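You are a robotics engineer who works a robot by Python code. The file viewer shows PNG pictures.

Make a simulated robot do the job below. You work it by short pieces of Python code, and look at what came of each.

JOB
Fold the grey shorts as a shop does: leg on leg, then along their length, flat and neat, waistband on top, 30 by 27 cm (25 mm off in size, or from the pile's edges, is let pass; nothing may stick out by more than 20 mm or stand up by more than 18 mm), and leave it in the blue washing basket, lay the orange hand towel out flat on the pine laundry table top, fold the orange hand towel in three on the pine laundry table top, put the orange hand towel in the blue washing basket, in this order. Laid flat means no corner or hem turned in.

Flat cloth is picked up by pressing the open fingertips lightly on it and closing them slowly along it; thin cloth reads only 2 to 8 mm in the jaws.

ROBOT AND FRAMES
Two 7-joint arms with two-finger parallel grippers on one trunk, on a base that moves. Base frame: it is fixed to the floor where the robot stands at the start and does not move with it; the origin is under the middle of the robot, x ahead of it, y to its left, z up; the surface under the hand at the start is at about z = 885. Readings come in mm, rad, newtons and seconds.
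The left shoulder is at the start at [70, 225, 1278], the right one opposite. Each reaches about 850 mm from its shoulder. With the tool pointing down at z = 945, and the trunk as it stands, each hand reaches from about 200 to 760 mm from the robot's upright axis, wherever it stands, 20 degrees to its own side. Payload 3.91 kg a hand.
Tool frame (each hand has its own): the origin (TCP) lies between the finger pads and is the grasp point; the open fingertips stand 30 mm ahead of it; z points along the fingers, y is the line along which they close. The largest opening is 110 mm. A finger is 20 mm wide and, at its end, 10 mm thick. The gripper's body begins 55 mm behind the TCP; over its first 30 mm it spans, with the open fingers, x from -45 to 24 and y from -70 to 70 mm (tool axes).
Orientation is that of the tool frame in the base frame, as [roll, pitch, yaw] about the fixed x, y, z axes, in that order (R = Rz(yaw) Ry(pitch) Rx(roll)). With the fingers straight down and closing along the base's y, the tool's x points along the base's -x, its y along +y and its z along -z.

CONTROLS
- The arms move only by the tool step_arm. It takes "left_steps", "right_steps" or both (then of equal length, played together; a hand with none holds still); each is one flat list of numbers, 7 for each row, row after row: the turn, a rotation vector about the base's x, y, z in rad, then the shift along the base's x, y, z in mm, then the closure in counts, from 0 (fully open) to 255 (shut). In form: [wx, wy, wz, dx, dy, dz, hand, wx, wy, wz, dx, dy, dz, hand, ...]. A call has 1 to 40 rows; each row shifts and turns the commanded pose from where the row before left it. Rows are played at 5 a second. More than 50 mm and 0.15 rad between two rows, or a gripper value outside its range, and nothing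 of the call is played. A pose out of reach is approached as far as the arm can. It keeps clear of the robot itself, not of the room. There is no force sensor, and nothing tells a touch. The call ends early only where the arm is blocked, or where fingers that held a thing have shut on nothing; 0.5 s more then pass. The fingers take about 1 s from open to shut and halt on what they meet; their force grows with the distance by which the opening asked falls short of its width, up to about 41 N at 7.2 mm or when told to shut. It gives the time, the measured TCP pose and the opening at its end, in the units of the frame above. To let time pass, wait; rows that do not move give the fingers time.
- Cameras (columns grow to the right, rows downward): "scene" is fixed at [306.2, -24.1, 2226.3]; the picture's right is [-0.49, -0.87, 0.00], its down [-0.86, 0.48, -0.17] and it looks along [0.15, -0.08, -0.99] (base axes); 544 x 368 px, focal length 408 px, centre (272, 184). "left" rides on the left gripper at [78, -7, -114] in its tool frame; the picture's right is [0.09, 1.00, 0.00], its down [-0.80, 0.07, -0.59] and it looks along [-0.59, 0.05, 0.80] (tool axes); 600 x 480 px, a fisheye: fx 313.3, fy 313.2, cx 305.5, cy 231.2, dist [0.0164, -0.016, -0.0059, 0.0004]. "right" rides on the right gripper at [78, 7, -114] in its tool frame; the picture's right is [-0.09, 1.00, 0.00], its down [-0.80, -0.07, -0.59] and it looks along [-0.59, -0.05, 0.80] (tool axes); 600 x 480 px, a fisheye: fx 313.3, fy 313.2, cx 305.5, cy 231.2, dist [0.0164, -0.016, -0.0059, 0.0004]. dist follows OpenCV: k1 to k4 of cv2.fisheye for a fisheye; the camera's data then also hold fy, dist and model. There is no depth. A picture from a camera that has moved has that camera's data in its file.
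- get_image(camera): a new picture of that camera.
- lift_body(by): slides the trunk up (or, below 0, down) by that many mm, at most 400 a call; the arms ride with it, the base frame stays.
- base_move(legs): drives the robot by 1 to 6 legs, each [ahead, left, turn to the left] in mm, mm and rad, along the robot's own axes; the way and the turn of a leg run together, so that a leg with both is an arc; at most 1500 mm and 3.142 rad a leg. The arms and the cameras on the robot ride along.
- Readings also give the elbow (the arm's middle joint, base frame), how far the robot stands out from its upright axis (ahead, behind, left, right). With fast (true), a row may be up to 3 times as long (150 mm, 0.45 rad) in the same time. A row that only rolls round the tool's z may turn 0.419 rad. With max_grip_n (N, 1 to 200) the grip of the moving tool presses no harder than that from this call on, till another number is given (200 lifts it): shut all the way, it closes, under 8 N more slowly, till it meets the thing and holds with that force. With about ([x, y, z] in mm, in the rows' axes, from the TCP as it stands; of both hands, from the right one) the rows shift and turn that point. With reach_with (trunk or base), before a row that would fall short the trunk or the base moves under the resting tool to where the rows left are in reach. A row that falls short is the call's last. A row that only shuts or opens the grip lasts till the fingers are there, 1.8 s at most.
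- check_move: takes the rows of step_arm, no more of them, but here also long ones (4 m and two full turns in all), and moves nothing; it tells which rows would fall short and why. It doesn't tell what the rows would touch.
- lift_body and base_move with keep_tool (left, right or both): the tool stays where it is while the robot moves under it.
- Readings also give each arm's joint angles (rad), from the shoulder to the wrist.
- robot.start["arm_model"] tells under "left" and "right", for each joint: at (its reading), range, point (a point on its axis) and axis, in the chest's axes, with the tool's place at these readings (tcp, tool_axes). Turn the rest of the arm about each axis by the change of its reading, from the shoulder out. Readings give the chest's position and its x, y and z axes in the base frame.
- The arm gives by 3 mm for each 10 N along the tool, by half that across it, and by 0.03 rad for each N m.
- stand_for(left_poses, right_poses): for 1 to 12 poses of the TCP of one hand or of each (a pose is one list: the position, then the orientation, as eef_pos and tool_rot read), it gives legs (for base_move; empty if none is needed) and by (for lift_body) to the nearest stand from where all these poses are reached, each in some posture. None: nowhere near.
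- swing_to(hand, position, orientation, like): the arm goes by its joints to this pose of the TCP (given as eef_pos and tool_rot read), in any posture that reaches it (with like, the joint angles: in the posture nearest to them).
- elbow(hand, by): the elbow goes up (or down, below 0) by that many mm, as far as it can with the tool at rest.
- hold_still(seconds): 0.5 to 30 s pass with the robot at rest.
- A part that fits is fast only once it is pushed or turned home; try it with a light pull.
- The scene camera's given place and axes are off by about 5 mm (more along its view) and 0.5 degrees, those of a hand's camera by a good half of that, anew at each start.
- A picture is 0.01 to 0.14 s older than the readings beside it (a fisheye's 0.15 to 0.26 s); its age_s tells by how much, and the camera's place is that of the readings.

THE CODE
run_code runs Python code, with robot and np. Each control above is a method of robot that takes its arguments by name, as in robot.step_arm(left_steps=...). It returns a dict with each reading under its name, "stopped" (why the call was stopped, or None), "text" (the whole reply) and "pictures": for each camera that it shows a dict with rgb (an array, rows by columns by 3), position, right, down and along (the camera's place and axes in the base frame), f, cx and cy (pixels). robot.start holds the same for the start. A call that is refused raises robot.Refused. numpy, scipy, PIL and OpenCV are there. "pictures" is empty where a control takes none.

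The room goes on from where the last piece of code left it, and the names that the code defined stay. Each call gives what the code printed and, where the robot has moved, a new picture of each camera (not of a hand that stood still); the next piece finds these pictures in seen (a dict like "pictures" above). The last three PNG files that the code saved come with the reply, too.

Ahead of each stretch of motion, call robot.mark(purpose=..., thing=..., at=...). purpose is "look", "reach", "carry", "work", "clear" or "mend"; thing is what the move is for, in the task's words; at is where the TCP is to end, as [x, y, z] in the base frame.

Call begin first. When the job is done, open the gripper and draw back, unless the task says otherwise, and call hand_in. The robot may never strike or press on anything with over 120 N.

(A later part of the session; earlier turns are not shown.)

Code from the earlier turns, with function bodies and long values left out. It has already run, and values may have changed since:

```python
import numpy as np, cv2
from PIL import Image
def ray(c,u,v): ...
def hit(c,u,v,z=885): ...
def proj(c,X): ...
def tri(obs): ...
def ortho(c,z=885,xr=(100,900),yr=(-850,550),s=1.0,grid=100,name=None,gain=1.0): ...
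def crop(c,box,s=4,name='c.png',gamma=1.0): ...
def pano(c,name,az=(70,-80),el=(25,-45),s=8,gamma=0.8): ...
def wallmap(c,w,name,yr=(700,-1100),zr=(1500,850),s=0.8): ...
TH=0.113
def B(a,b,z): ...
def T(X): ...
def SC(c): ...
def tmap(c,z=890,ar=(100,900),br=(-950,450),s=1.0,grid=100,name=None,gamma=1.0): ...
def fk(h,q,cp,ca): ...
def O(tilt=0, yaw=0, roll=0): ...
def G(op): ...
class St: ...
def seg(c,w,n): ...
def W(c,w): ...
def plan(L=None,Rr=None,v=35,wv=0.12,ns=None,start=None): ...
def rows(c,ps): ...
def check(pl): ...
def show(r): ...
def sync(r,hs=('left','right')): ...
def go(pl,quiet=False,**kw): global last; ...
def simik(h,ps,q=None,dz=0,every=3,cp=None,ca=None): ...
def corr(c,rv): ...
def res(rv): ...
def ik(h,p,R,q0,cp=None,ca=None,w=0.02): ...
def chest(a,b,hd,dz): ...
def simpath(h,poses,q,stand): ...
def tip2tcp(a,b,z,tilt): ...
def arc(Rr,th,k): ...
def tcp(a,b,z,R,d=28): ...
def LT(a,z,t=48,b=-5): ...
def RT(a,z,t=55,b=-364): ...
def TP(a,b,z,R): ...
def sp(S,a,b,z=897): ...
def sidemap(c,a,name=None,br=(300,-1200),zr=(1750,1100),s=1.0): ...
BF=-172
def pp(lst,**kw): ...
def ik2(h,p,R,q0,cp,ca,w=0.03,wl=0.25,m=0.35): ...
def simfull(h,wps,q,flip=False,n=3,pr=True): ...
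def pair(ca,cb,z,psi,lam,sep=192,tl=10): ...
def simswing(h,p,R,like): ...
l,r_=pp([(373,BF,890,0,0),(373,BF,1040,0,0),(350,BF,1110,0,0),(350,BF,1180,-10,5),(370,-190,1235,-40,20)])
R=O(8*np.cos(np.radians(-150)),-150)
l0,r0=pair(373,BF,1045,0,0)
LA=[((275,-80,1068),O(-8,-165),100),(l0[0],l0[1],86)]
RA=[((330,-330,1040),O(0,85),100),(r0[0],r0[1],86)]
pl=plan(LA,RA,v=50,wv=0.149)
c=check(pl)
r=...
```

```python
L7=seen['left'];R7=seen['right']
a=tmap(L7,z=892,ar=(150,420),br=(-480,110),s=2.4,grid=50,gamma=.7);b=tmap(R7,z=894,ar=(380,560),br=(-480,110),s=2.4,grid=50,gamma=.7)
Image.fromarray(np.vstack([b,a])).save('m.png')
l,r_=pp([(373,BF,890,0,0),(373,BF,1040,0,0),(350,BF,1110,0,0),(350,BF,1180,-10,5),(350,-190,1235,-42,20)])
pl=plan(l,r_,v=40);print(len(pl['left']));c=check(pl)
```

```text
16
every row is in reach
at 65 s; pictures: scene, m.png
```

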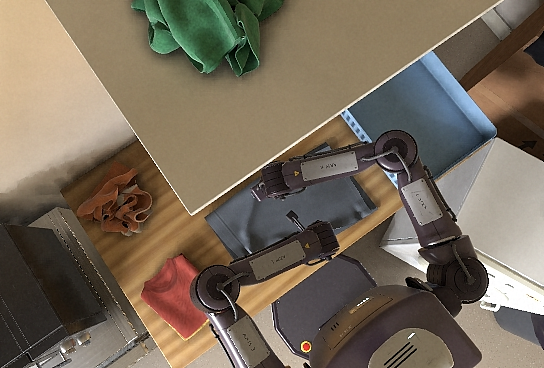

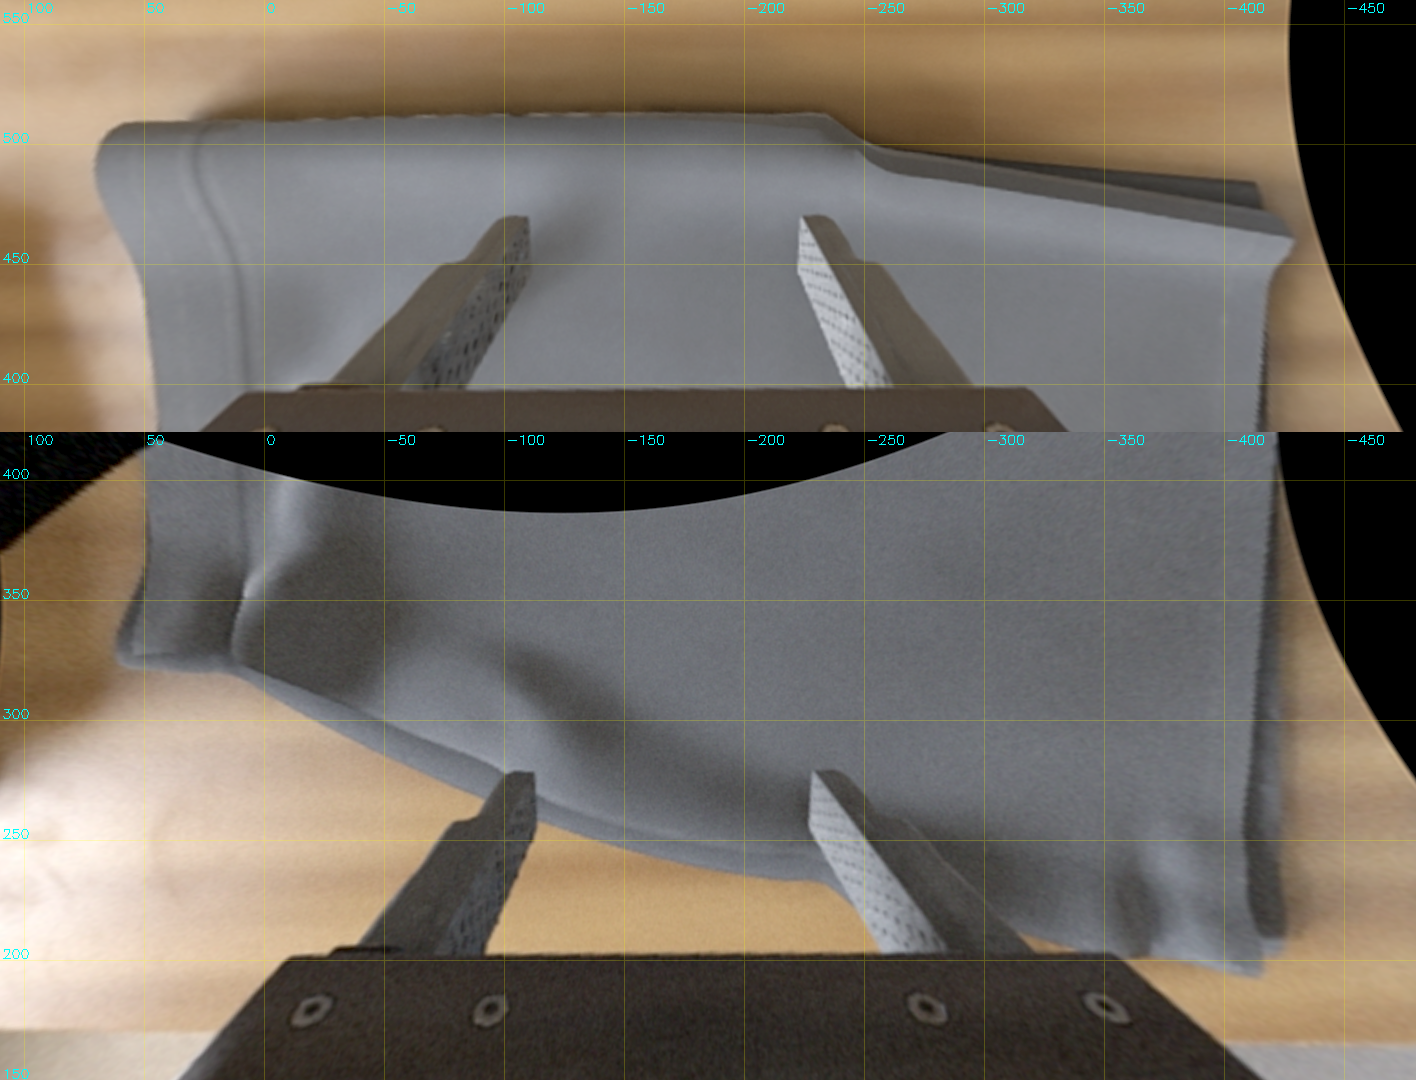

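```python
l,r_=pp([(374,BF,905,0,0),(374,BF,890.5,0,0)])
r=go(plan(l,r_,v=[25,5]))
robot.mark(purpose='work',thing='grey shorts',at=list(B(465,BF,920)))
l,r_=pp([(374,BF,891,0,0)])
r=go(plan([(l[0][0],None,0),(None,None,0)],[(r_[0][0],None,0),(None,None,0)],ns=[15,1]))
```

```text
left T [ 272.8 -172.5  920.7] err [ 0.  -0.5  0.7] rot err 0.006 open 84.8 elbow [ 294.   73. 1311.] q [1.539, -0.07, -2.046, 1.77, -1.154, -0.295, 0.22]
right T [ 465.3 -171.5  921.2] err [0.5 0.5 1.2] rot err 0.005 open 84.8 elbow [ 304. -406. 1304.] q [1.51, 0.288, -1.981, 1.41, -1.068, -0.161, -0.408]
t 66.6 stopped None chest [-47.6, -131.2, 1329.7]
left T [ 273.2 -172.   923.2] err [ 0.5 -0.   2.7] rot err 0.006 open 8.4 elbow [ 294.   73. 1312.] q [1.543, -0.068, -2.04, 1.773, -1.162, -0.293, 0.225]
right T [ 465.5 -171.3  921.1] err [0.7 0.7 0.6] rot err 0.004 open 11.2 elbow [ 304. -406. 1303.] q [1.508, 0.288, -1.979, 1.405, -1.066, -0.154, -0.415]
t 72.7 stopped None chest [-48.2, -131.4, 1329.6]
at 73 s; pictures: scene, right, left
```

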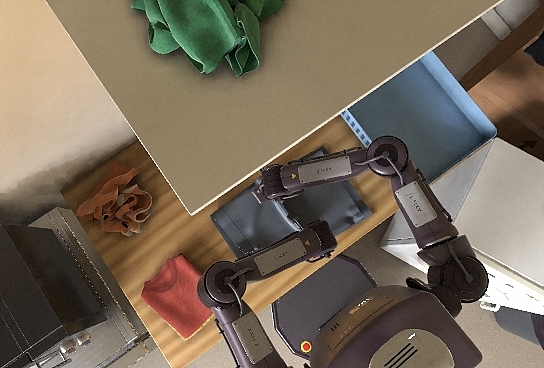

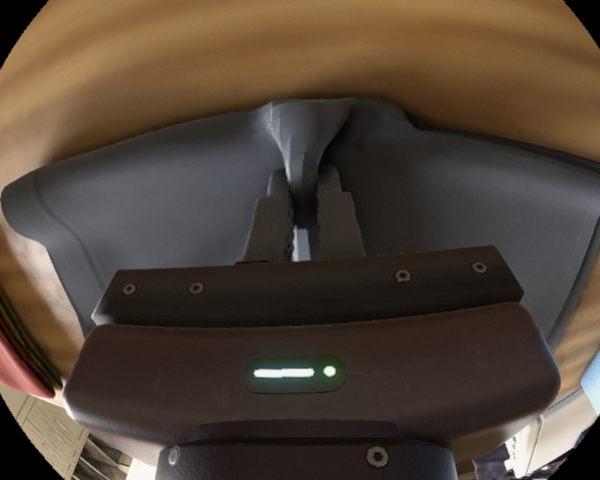

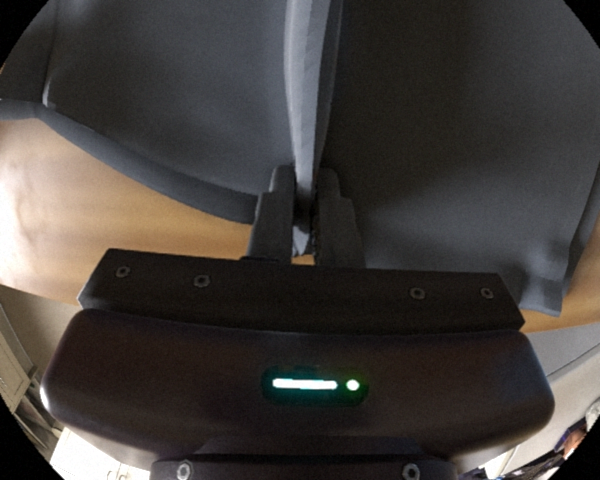

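```python
L8=seen['left'];R8=seen['right'];S8=seen['scene']
a=tmap(L8,z=890,ar=(150,400),br=(-480,110),s=2.4,grid=50,gamma=.6);b=tmap(R8,z=890,ar=(400,560),br=(-480,110),s=2.4,grid=50,gamma=.6)
Image.fromarray(np.vstack([b,a])).save('m.png')
tmap(S8,z=893,ar=(130,600),br=(-560,200),s=2,grid=50,name='m2.png',gamma=0.7)
crop(R8,(200,70,450,270),5,'c1.png',0.55)
```

```text
at 73 s; pictures: m.png, m2.png, c1.png
```

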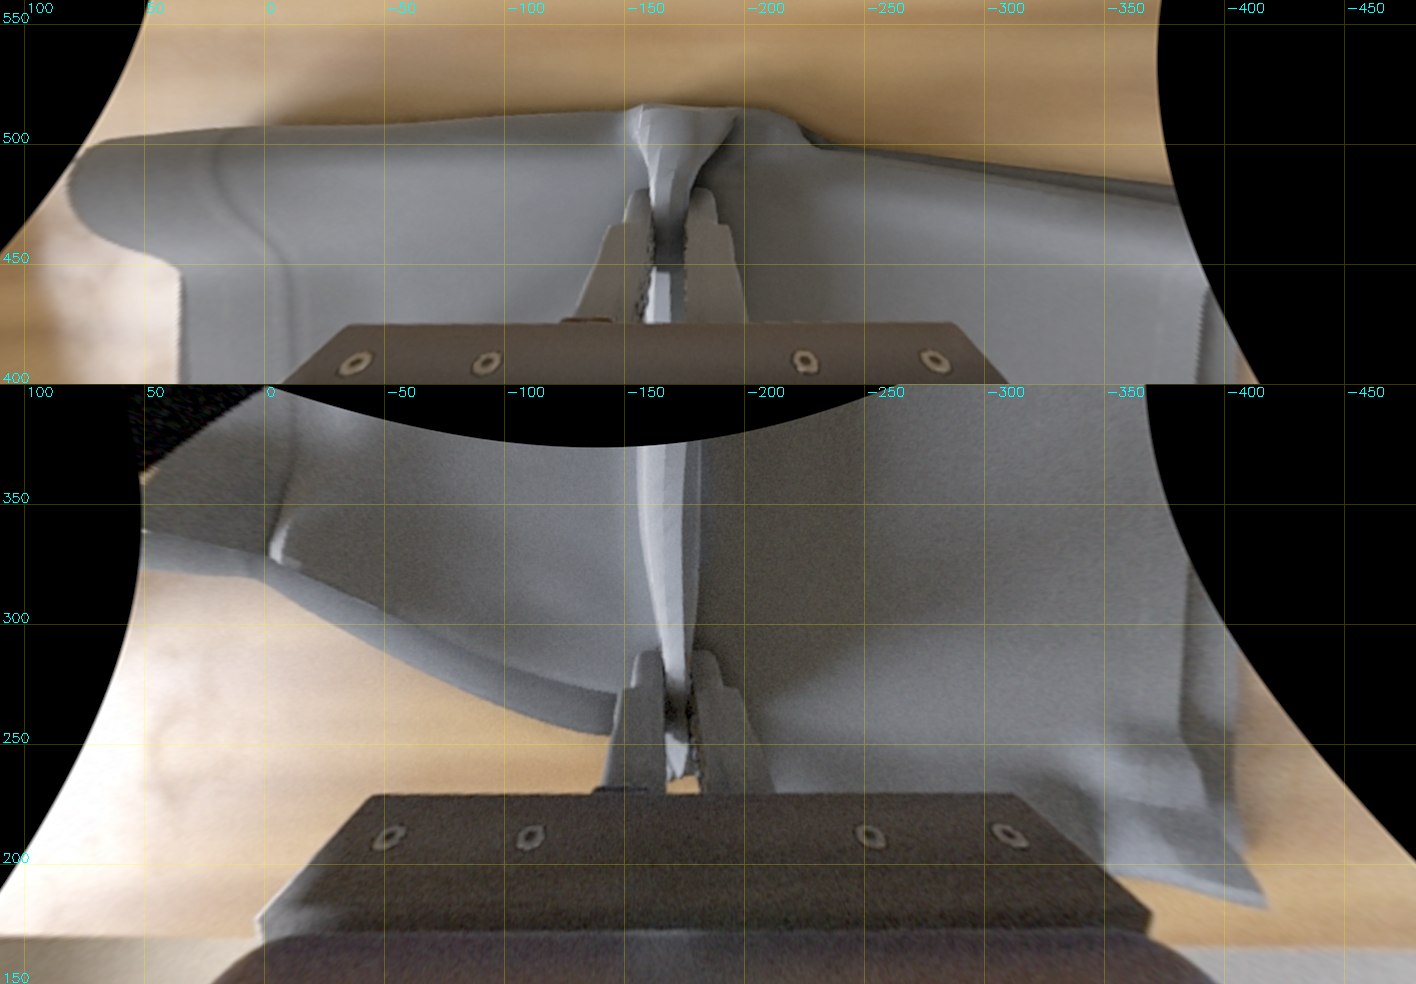

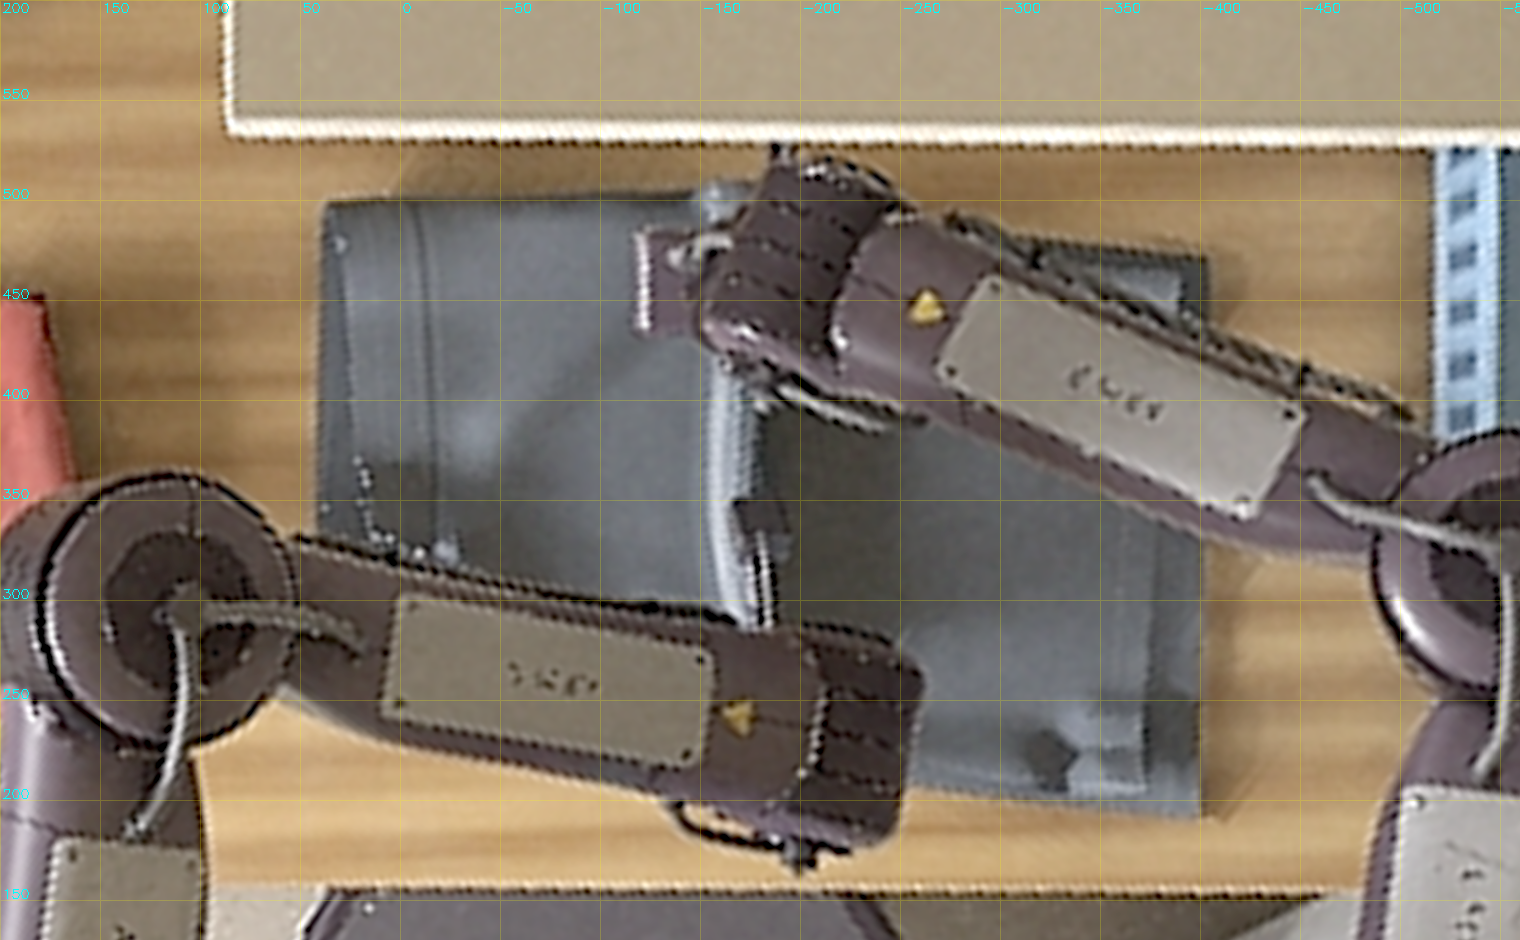

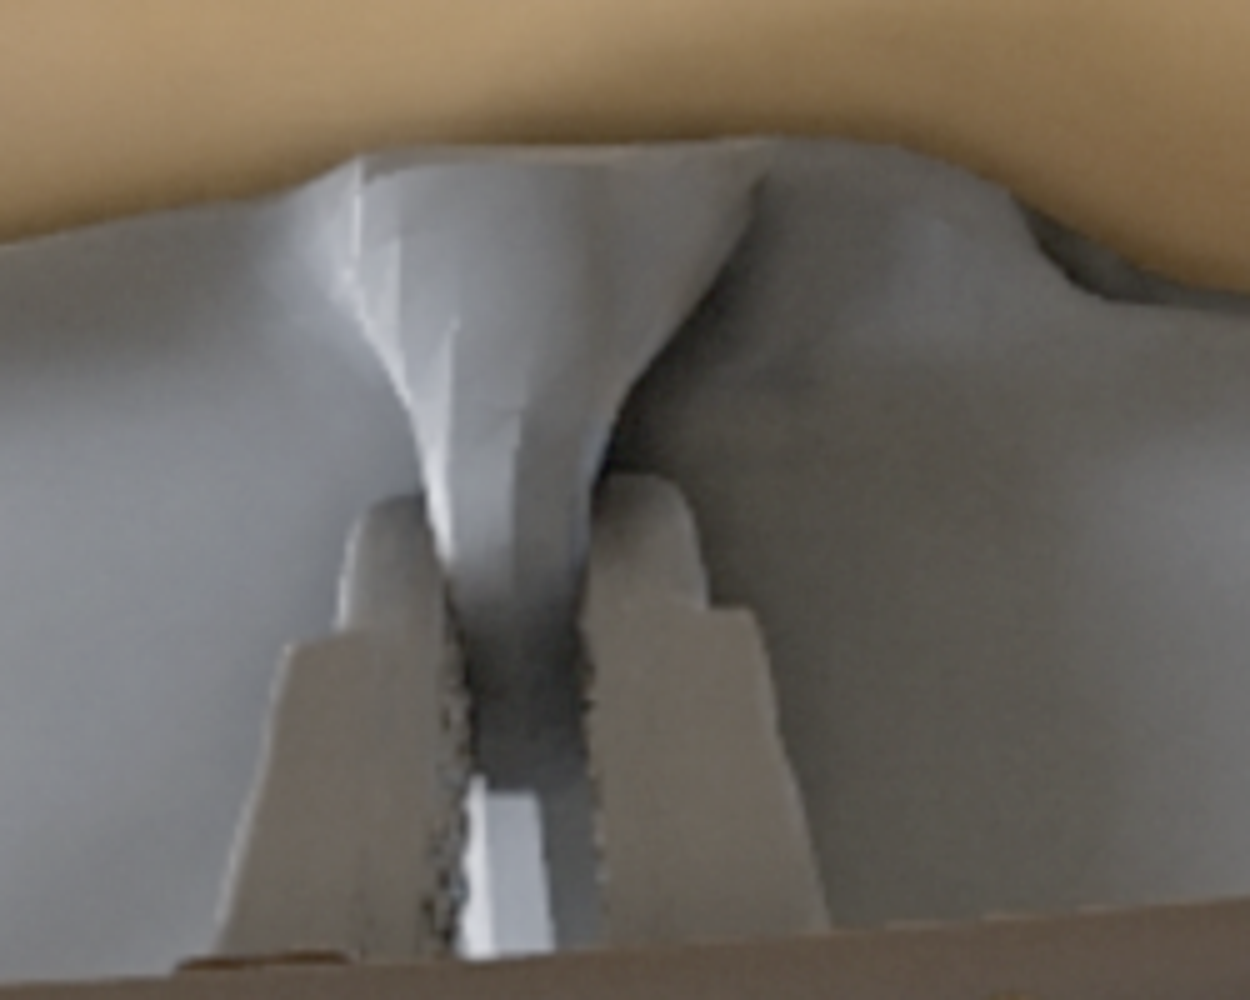

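```python
l,r_=pp([(374,BF,910,0,0),(374,BF,990,0,0)])
r=go(plan(l,r_,v=[10,20]))
S8=robot.get_image(camera='scene')['pictures']['scene']
tmap(S8,z=893,ar=(130,600),br=(-560,200),s=2,grid=50,name='m2.png',gamma=0.7)
```

```text
left T [ 273.2 -171.9 1019. ] err [ 0.4  0.1 -0.5] rot err 0.003 open 6.8 elbow [ 289.   83. 1392.] q [1.805, -0.033, -1.908, 1.944, -1.23, -0.073, 0.353]
right T [ 465.3 -172.1 1018.6] err [ 0.5 -0.1 -0.9] rot err 0.006 open 6.8 elbow [ 300. -425. 1353.] q [1.676, 0.353, -1.869, 1.55, -1.248, -0.063, -0.344]
t 75.6 stopped None chest [-47.1, -131.5, 1328.7]
at 76 s; pictures: scene, right, left, m2.png
```

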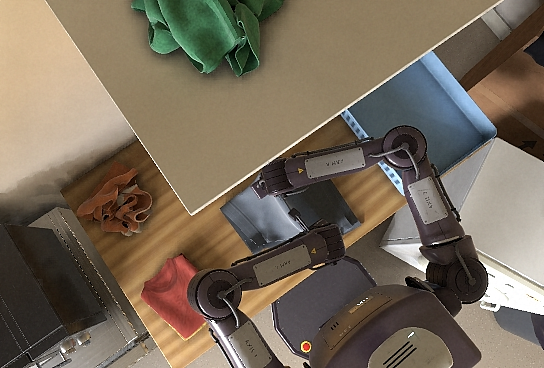

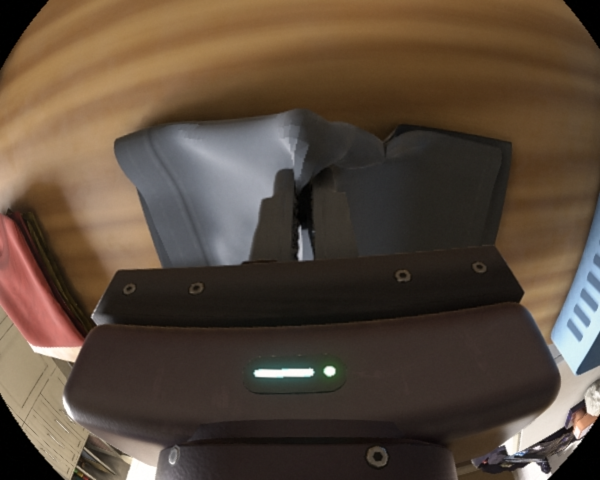

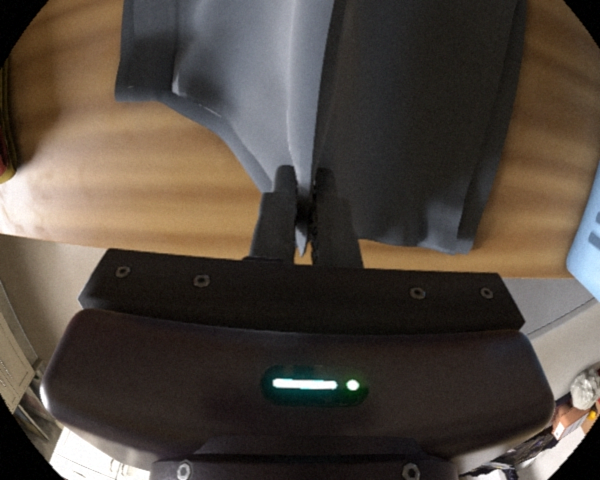

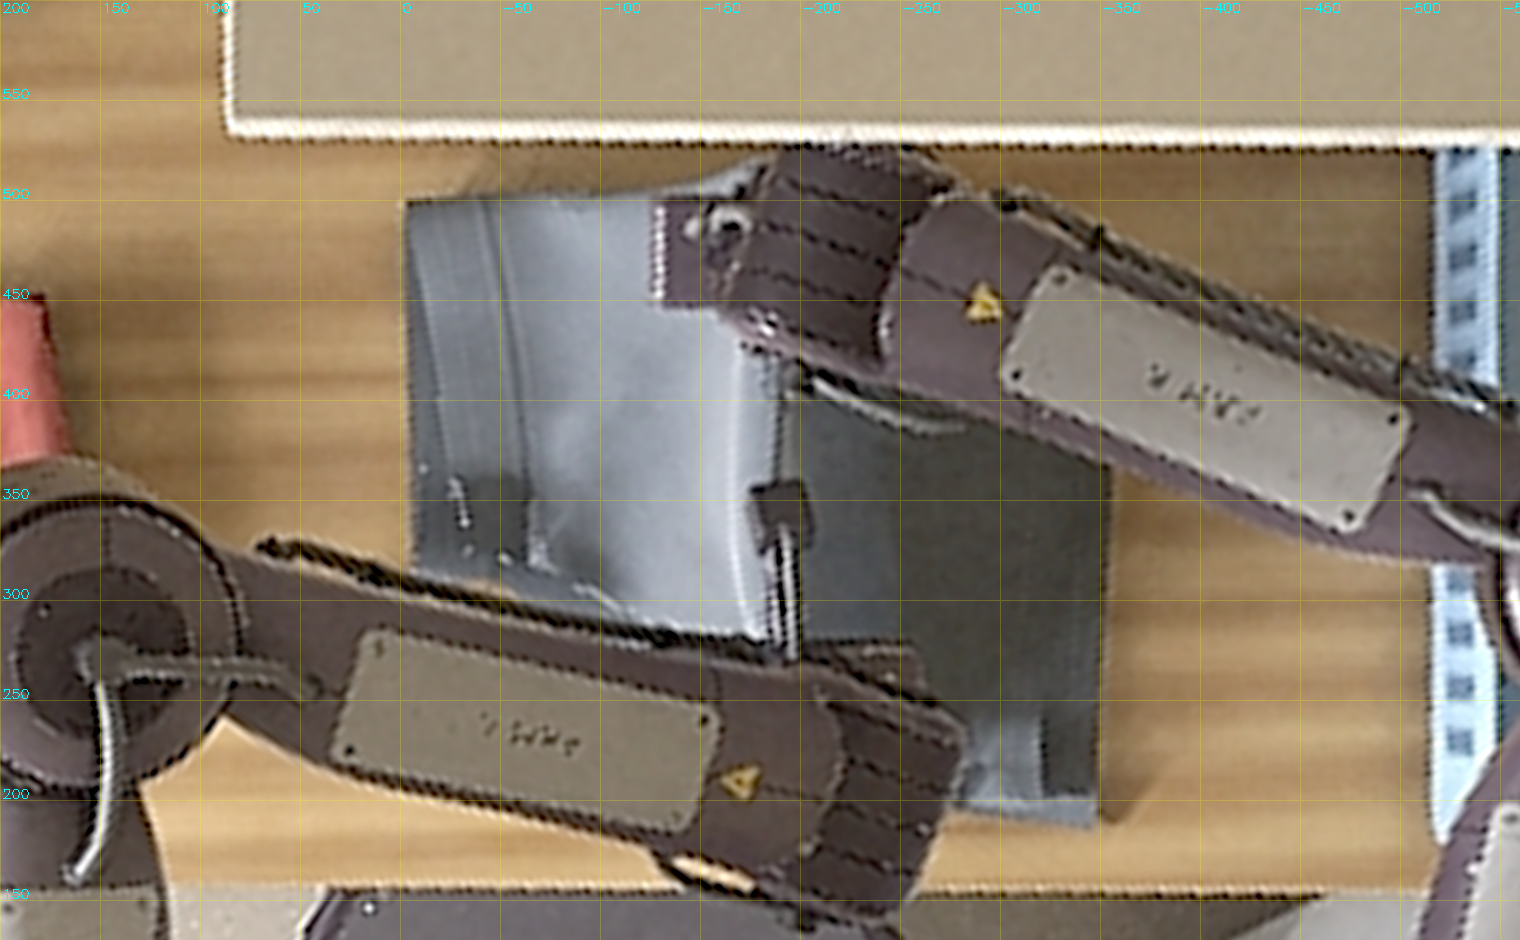

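```python
robot.mark(purpose='carry',thing='grey shorts',at=list(B(260,-812,940)))
l,r_=pp([(374,BF,1045,0,0),(355,BF,1110,0,0),(350,BF,1180,-6,3),(350,-185,1235,-35,12)])
pl=plan(l,r_,v=22,wv=0.09);c=check(pl)
if 'every row' in c['text']: r=go(pl)
```

```text
every row is in reach
left T [ 263.5 -132.4 1262.6] err [-0.1 -0.4 -1.3] rot err 0.003 open 6.8 elbow [ 148.  138. 1586.] q [2.62, 0.169, -1.744, 2.098, -1.185, 0.663, -0.269]
right T [ 420.2 -242.1 1262.9] err [-0.7 -0.  -1. ] rot err 0.004 open 6.4 elbow [ 181. -500. 1523.] q [2.47, 0.613, -2.044, 1.925, -1.251, 0.461, 0.37]
t 79.8 stopped None chest [-48.8, -132.1, 1328.5]
at 80 s; pictures: scene, right, left
```

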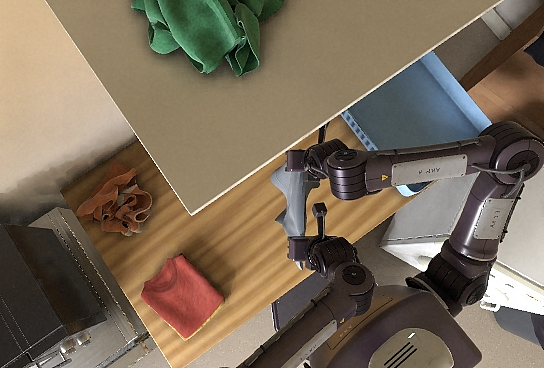

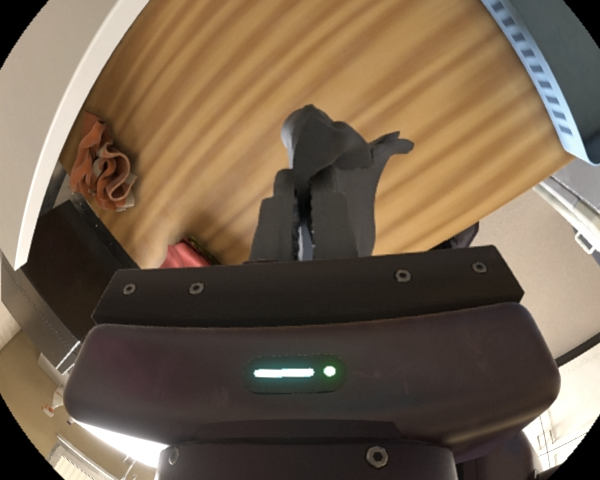

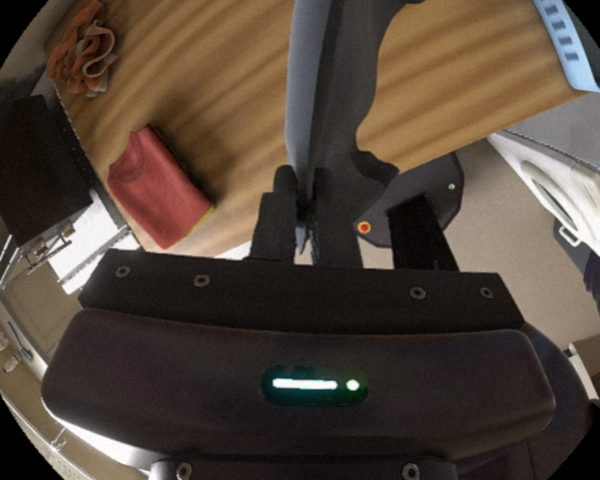

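```python
r=robot.base_move(legs=[[87,-112,-0.764]]);last=r;sync(r);show(r);print(r['robot x, y, heading'],T([*r['robot x, y, heading'][:2],0]),np.degrees(r['robot x, y, heading'][2]-TH))
S9=robot.get_image(camera='scene')['pictures']['scene']
```

```text
left T [ 215.3 -487.7 1262.8] err [0. 0. 0.] rot err 0.0 open 6.8 elbow [ 312. -211. 1586.] q [2.62, 0.171, -1.742, 2.1, -1.183, 0.665, -0.272]
right T [ 256.8 -674.2 1263.1] err [0. 0. 0.] rot err 0.0 open 4.4 elbow [ -95. -702. 1524.] q [2.468, 0.607, -2.044, 1.92, -1.251, 0.464, 0.367]
t 85.2 stopped None chest [9.7, -261.6, 1328.6]
[7.1, -259.9, -0.603] [ -22.25152014 -259.04302703    0.        ] -41.02377813136694
at 86 s; pictures: scene, right, left
```

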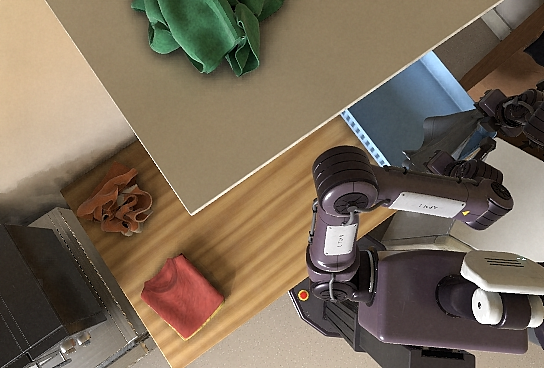

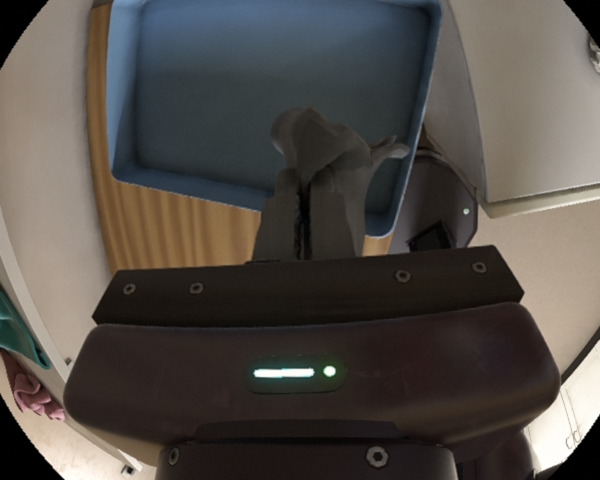

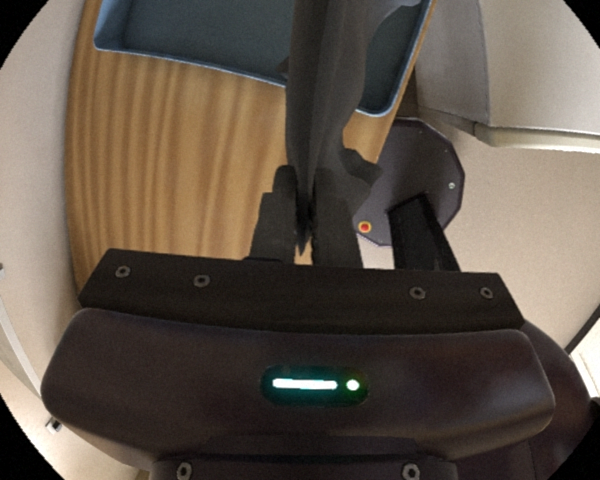

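```python
R9=seen['right'];L9=seen['left']
a=tmap(R9,z=889,ar=(100,760),br=(-960,-460),s=1.4,grid=50,gamma=.6);b=tmap(R9,z=961,ar=(100,760),br=(-960,-460),s=1.4,grid=50,gamma=.6)
Image.fromarray(np.hstack([a,b])).save('m.png')
crop(S9,(380,60,544,200),8,'c1.png',0.55)
crop(R9,(230,80,430,280),5,'c2.png',0.5)
```

```text
at 86 s; pictures: m.png, c1.png, c2.png
```

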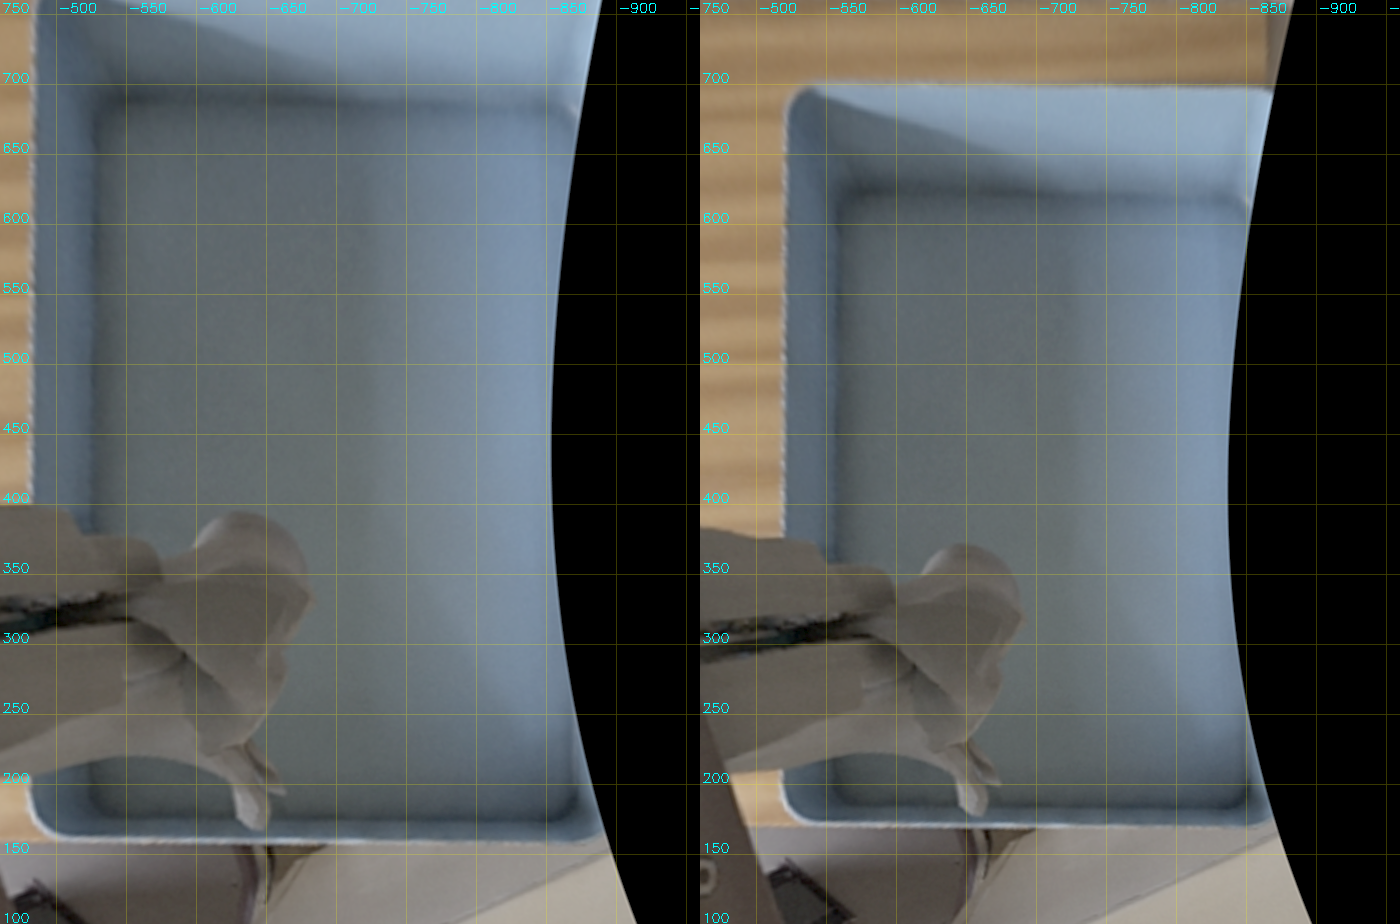

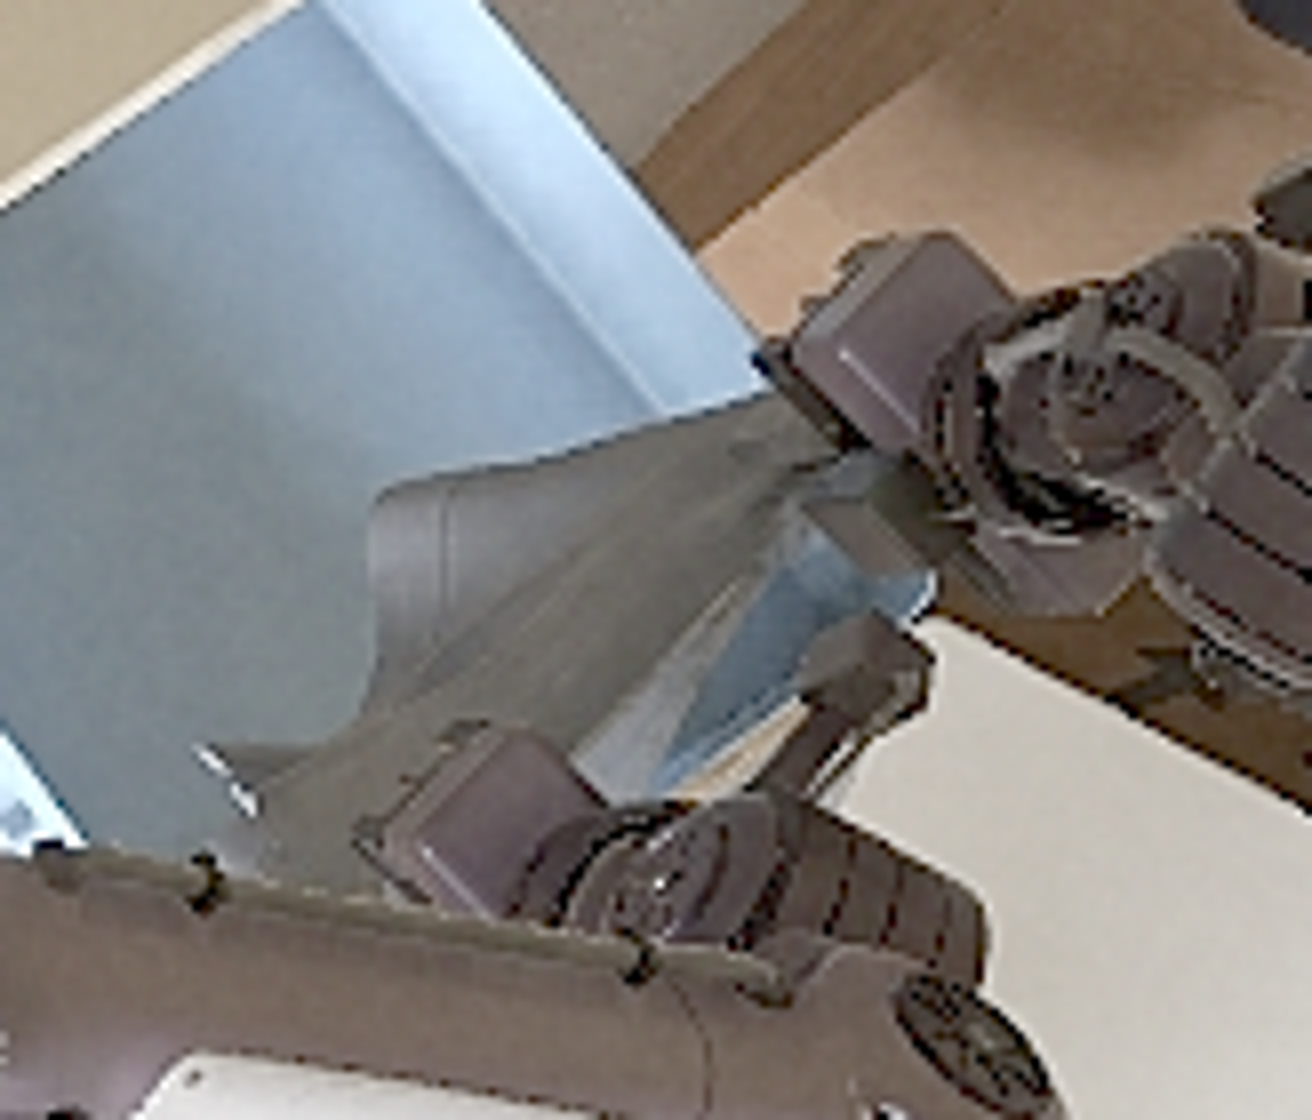

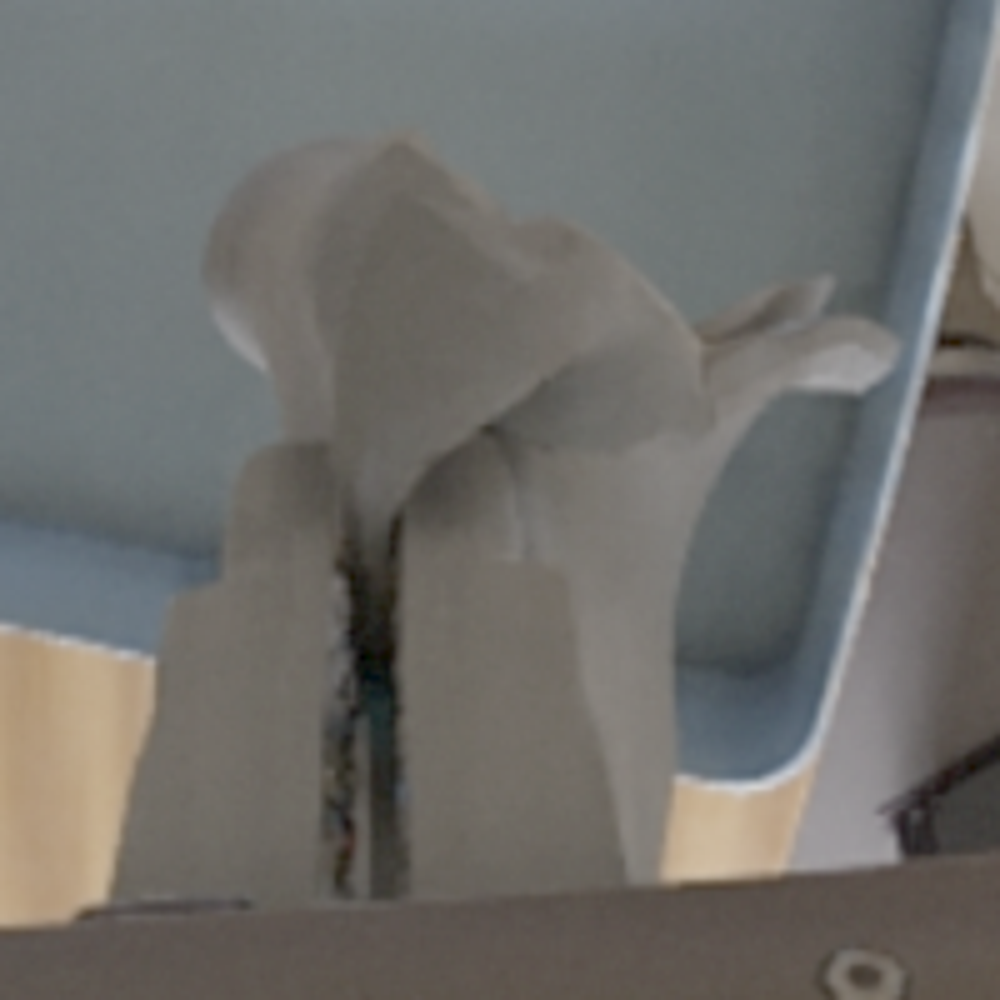

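```python
CB=-719
l,r_=pp([(350,-690,1232,-87,20),(450,CB,1200,-90,36),(530,CB,1150,-90,48),(560,CB,1122,-90,50),(548,CB,1100,-90,50),(470,CB,1082,-90,46)])
pl=plan(l,r_,v=[26,26,24,16,14,16],wv=0.09);print(len(pl['left']));c=check(pl)
l2,r2=pp([(380,CB,1005,-90,38),(300,CB,940,-90,28),(268,CB,915,-90,20)])
pl2=plan(l+l2,r_+r2,v=40);check(pl2)
simik('left',pl['left'],every=4);
```

```text
26
every row is in reach
every row is in reach
left 0 tcp [ 232. -502. 1262.] elb [ 311. -217. 1585.] j5 [ 148. -432. 1492.] j6 [ 184. -478. 1445.] err 0 [ 2.61  0.15 -1.81  2.03 -1.18  0.64 -0.37]
left 4 tcp [ 301. -560. 1261.] elb [ 302. -246. 1577.] j5 [ 195. -495. 1485.] j6 [ 240. -533. 1439.] err 0 [ 2.57  0.05 -2.01  1.8  -1.14  0.57 -0.67]
left 8 tcp [ 374. -601. 1245.] elb [ 295. -280. 1563.] j5 [ 238. -539. 1458.] j6 [ 289. -570. 1413.] err 0 [ 2.51 -0.06 -2.19  1.63 -1.09  0.46 -0.87]
left 12 tcp [ 451. -618. 1210.] elb [ 299. -312. 1537.] j5 [ 279. -563. 1402.] j6 [ 334. -585. 1356.] err 0 [ 2.4  -0.14 -2.36  1.54 -1.05  0.23 -0.95]
left 16 tcp [ 518. -618. 1160.] elb [ 323. -337. 1495.] j5 [ 323. -573. 1334.] j6 [ 377. -585. 1284.] err 0 [ 2.22 -0.15 -2.48  1.46 -1.04 -0.03 -0.99]
left 20 tcp [ 525. -618. 1119.] elb [ 334. -350. 1466.] j5 [ 330. -577. 1293.] j6 [ 382. -585. 1239.] err 0 [ 2.11 -0.17 -2.51  1.41 -1.04 -0.12 -0.98]
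left 24 tcp [ 464. -618. 1106.] elb [ 311. -361. 1473.] j5 [ 276. -575. 1287.] j6 [ 328. -585. 1234.] err 0 [ 2.15 -0.24 -2.45  1.5  -1.07 -0.06 -0.84]
left 25 tcp [ 449. -618. 1103.] elb [ 306. -363. 1473.] j5 [ 263. -575. 1286.] j6 [ 314. -585. 1232.] err 0 [ 2.15 -0.26 -2.43  1.52 -1.08 -0.05 -0.81]
at 91 s; pictures: scene
```

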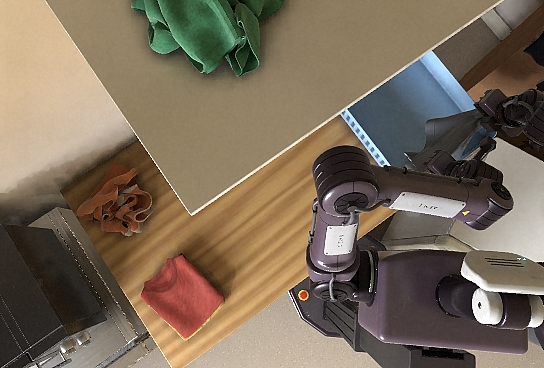

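```python
l,r_=pp([(350,-690,1232,-87,20),(450,CB,1200,-90,36),(530,CB,1150,-90,48),(558,CB,1126,-90,50)])
r=go(plan(l,r_,v=[26,26,24,16],wv=0.09))
```

```text
left T [ 535.3 -618.7 1144.3] err [-0.  -0.9 -0.7] rot err 0.005 open 6.4 elbow [ 372. -323. 1459.] q [2.063, 0.002, -2.288, 1.415, -1.201, -0.262, -1.133]
right T [ 534.8 -811.3 1143.9] err [-0.5 -1.5 -1.1] rot err 0.003 open 4.4 elbow [  55. -716. 1379.] q [1.775, 0.29, -2.065, 1.028, -0.442, 0.056, 0.314]
t 95.8 stopped None chest [11.9, -264.7, 1328.9]
at 96 s; pictures: scene, right, left
```

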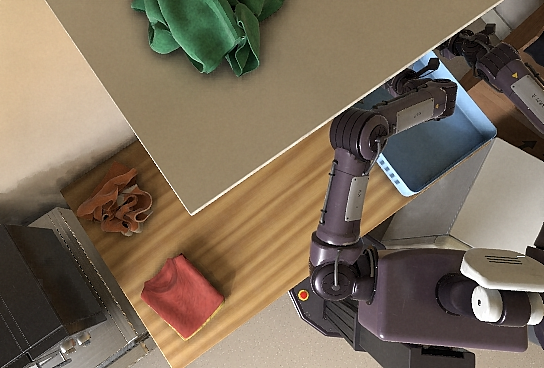

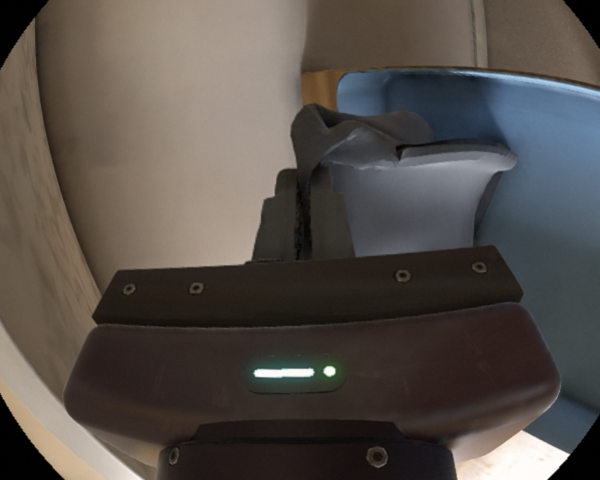

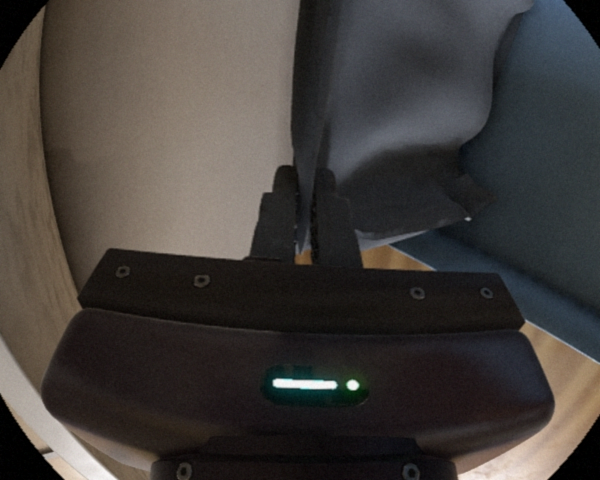

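```python
L10=seen['left'];R10=seen['right']
crop(L10,(280,0,600,280),4,'c1.png',0.5);crop(R10,(280,60,600,280),4,'c2.png',0.55)
print(T(L10['position']).round(),T(R10['position']).round())
X,e=tri([(L10,534,6),(R10,516,160)]);print(T(X).round(),e)
for nm,c,uv in [('Lcorner',L10,(470,218)),('Lcorner2',L10,(490,200)),('mid',L10,(493,100)),('Rc',R10,(516,160)),('Rmid',R10,(477,230))]:
    print(nm,[T(hit(c,*uv,z)).round()[:2].tolist() for z in (890,910,930,950)])
```

```text
[ 443. -676. 1230.] [ 434. -868. 1219.]
[ 503. -802.  912.] [2.0, 2.0]
Lcorner [[537.0, -563.0], [532.0, -570.0], [526.0, -576.0], [521.0, -583.0]]
Lcorner2 [[521.0, -591.0], [516.0, -596.0], [511.0, -601.0], [507.0, -606.0]]
mid [[542.0, -696.0], [536.0, -695.0], [530.0, -693.0], [524.0, -692.0]]
Rc [[510.0, -797.0], [506.0, -801.0], [501.0, -805.0], [496.0, -810.0]]
Rmid [[545.0, -706.0], [538.0, -716.0], [531.0, -726.0], [525.0, -736.0]]
at 96 s; pictures: c1.png, c2.png
```

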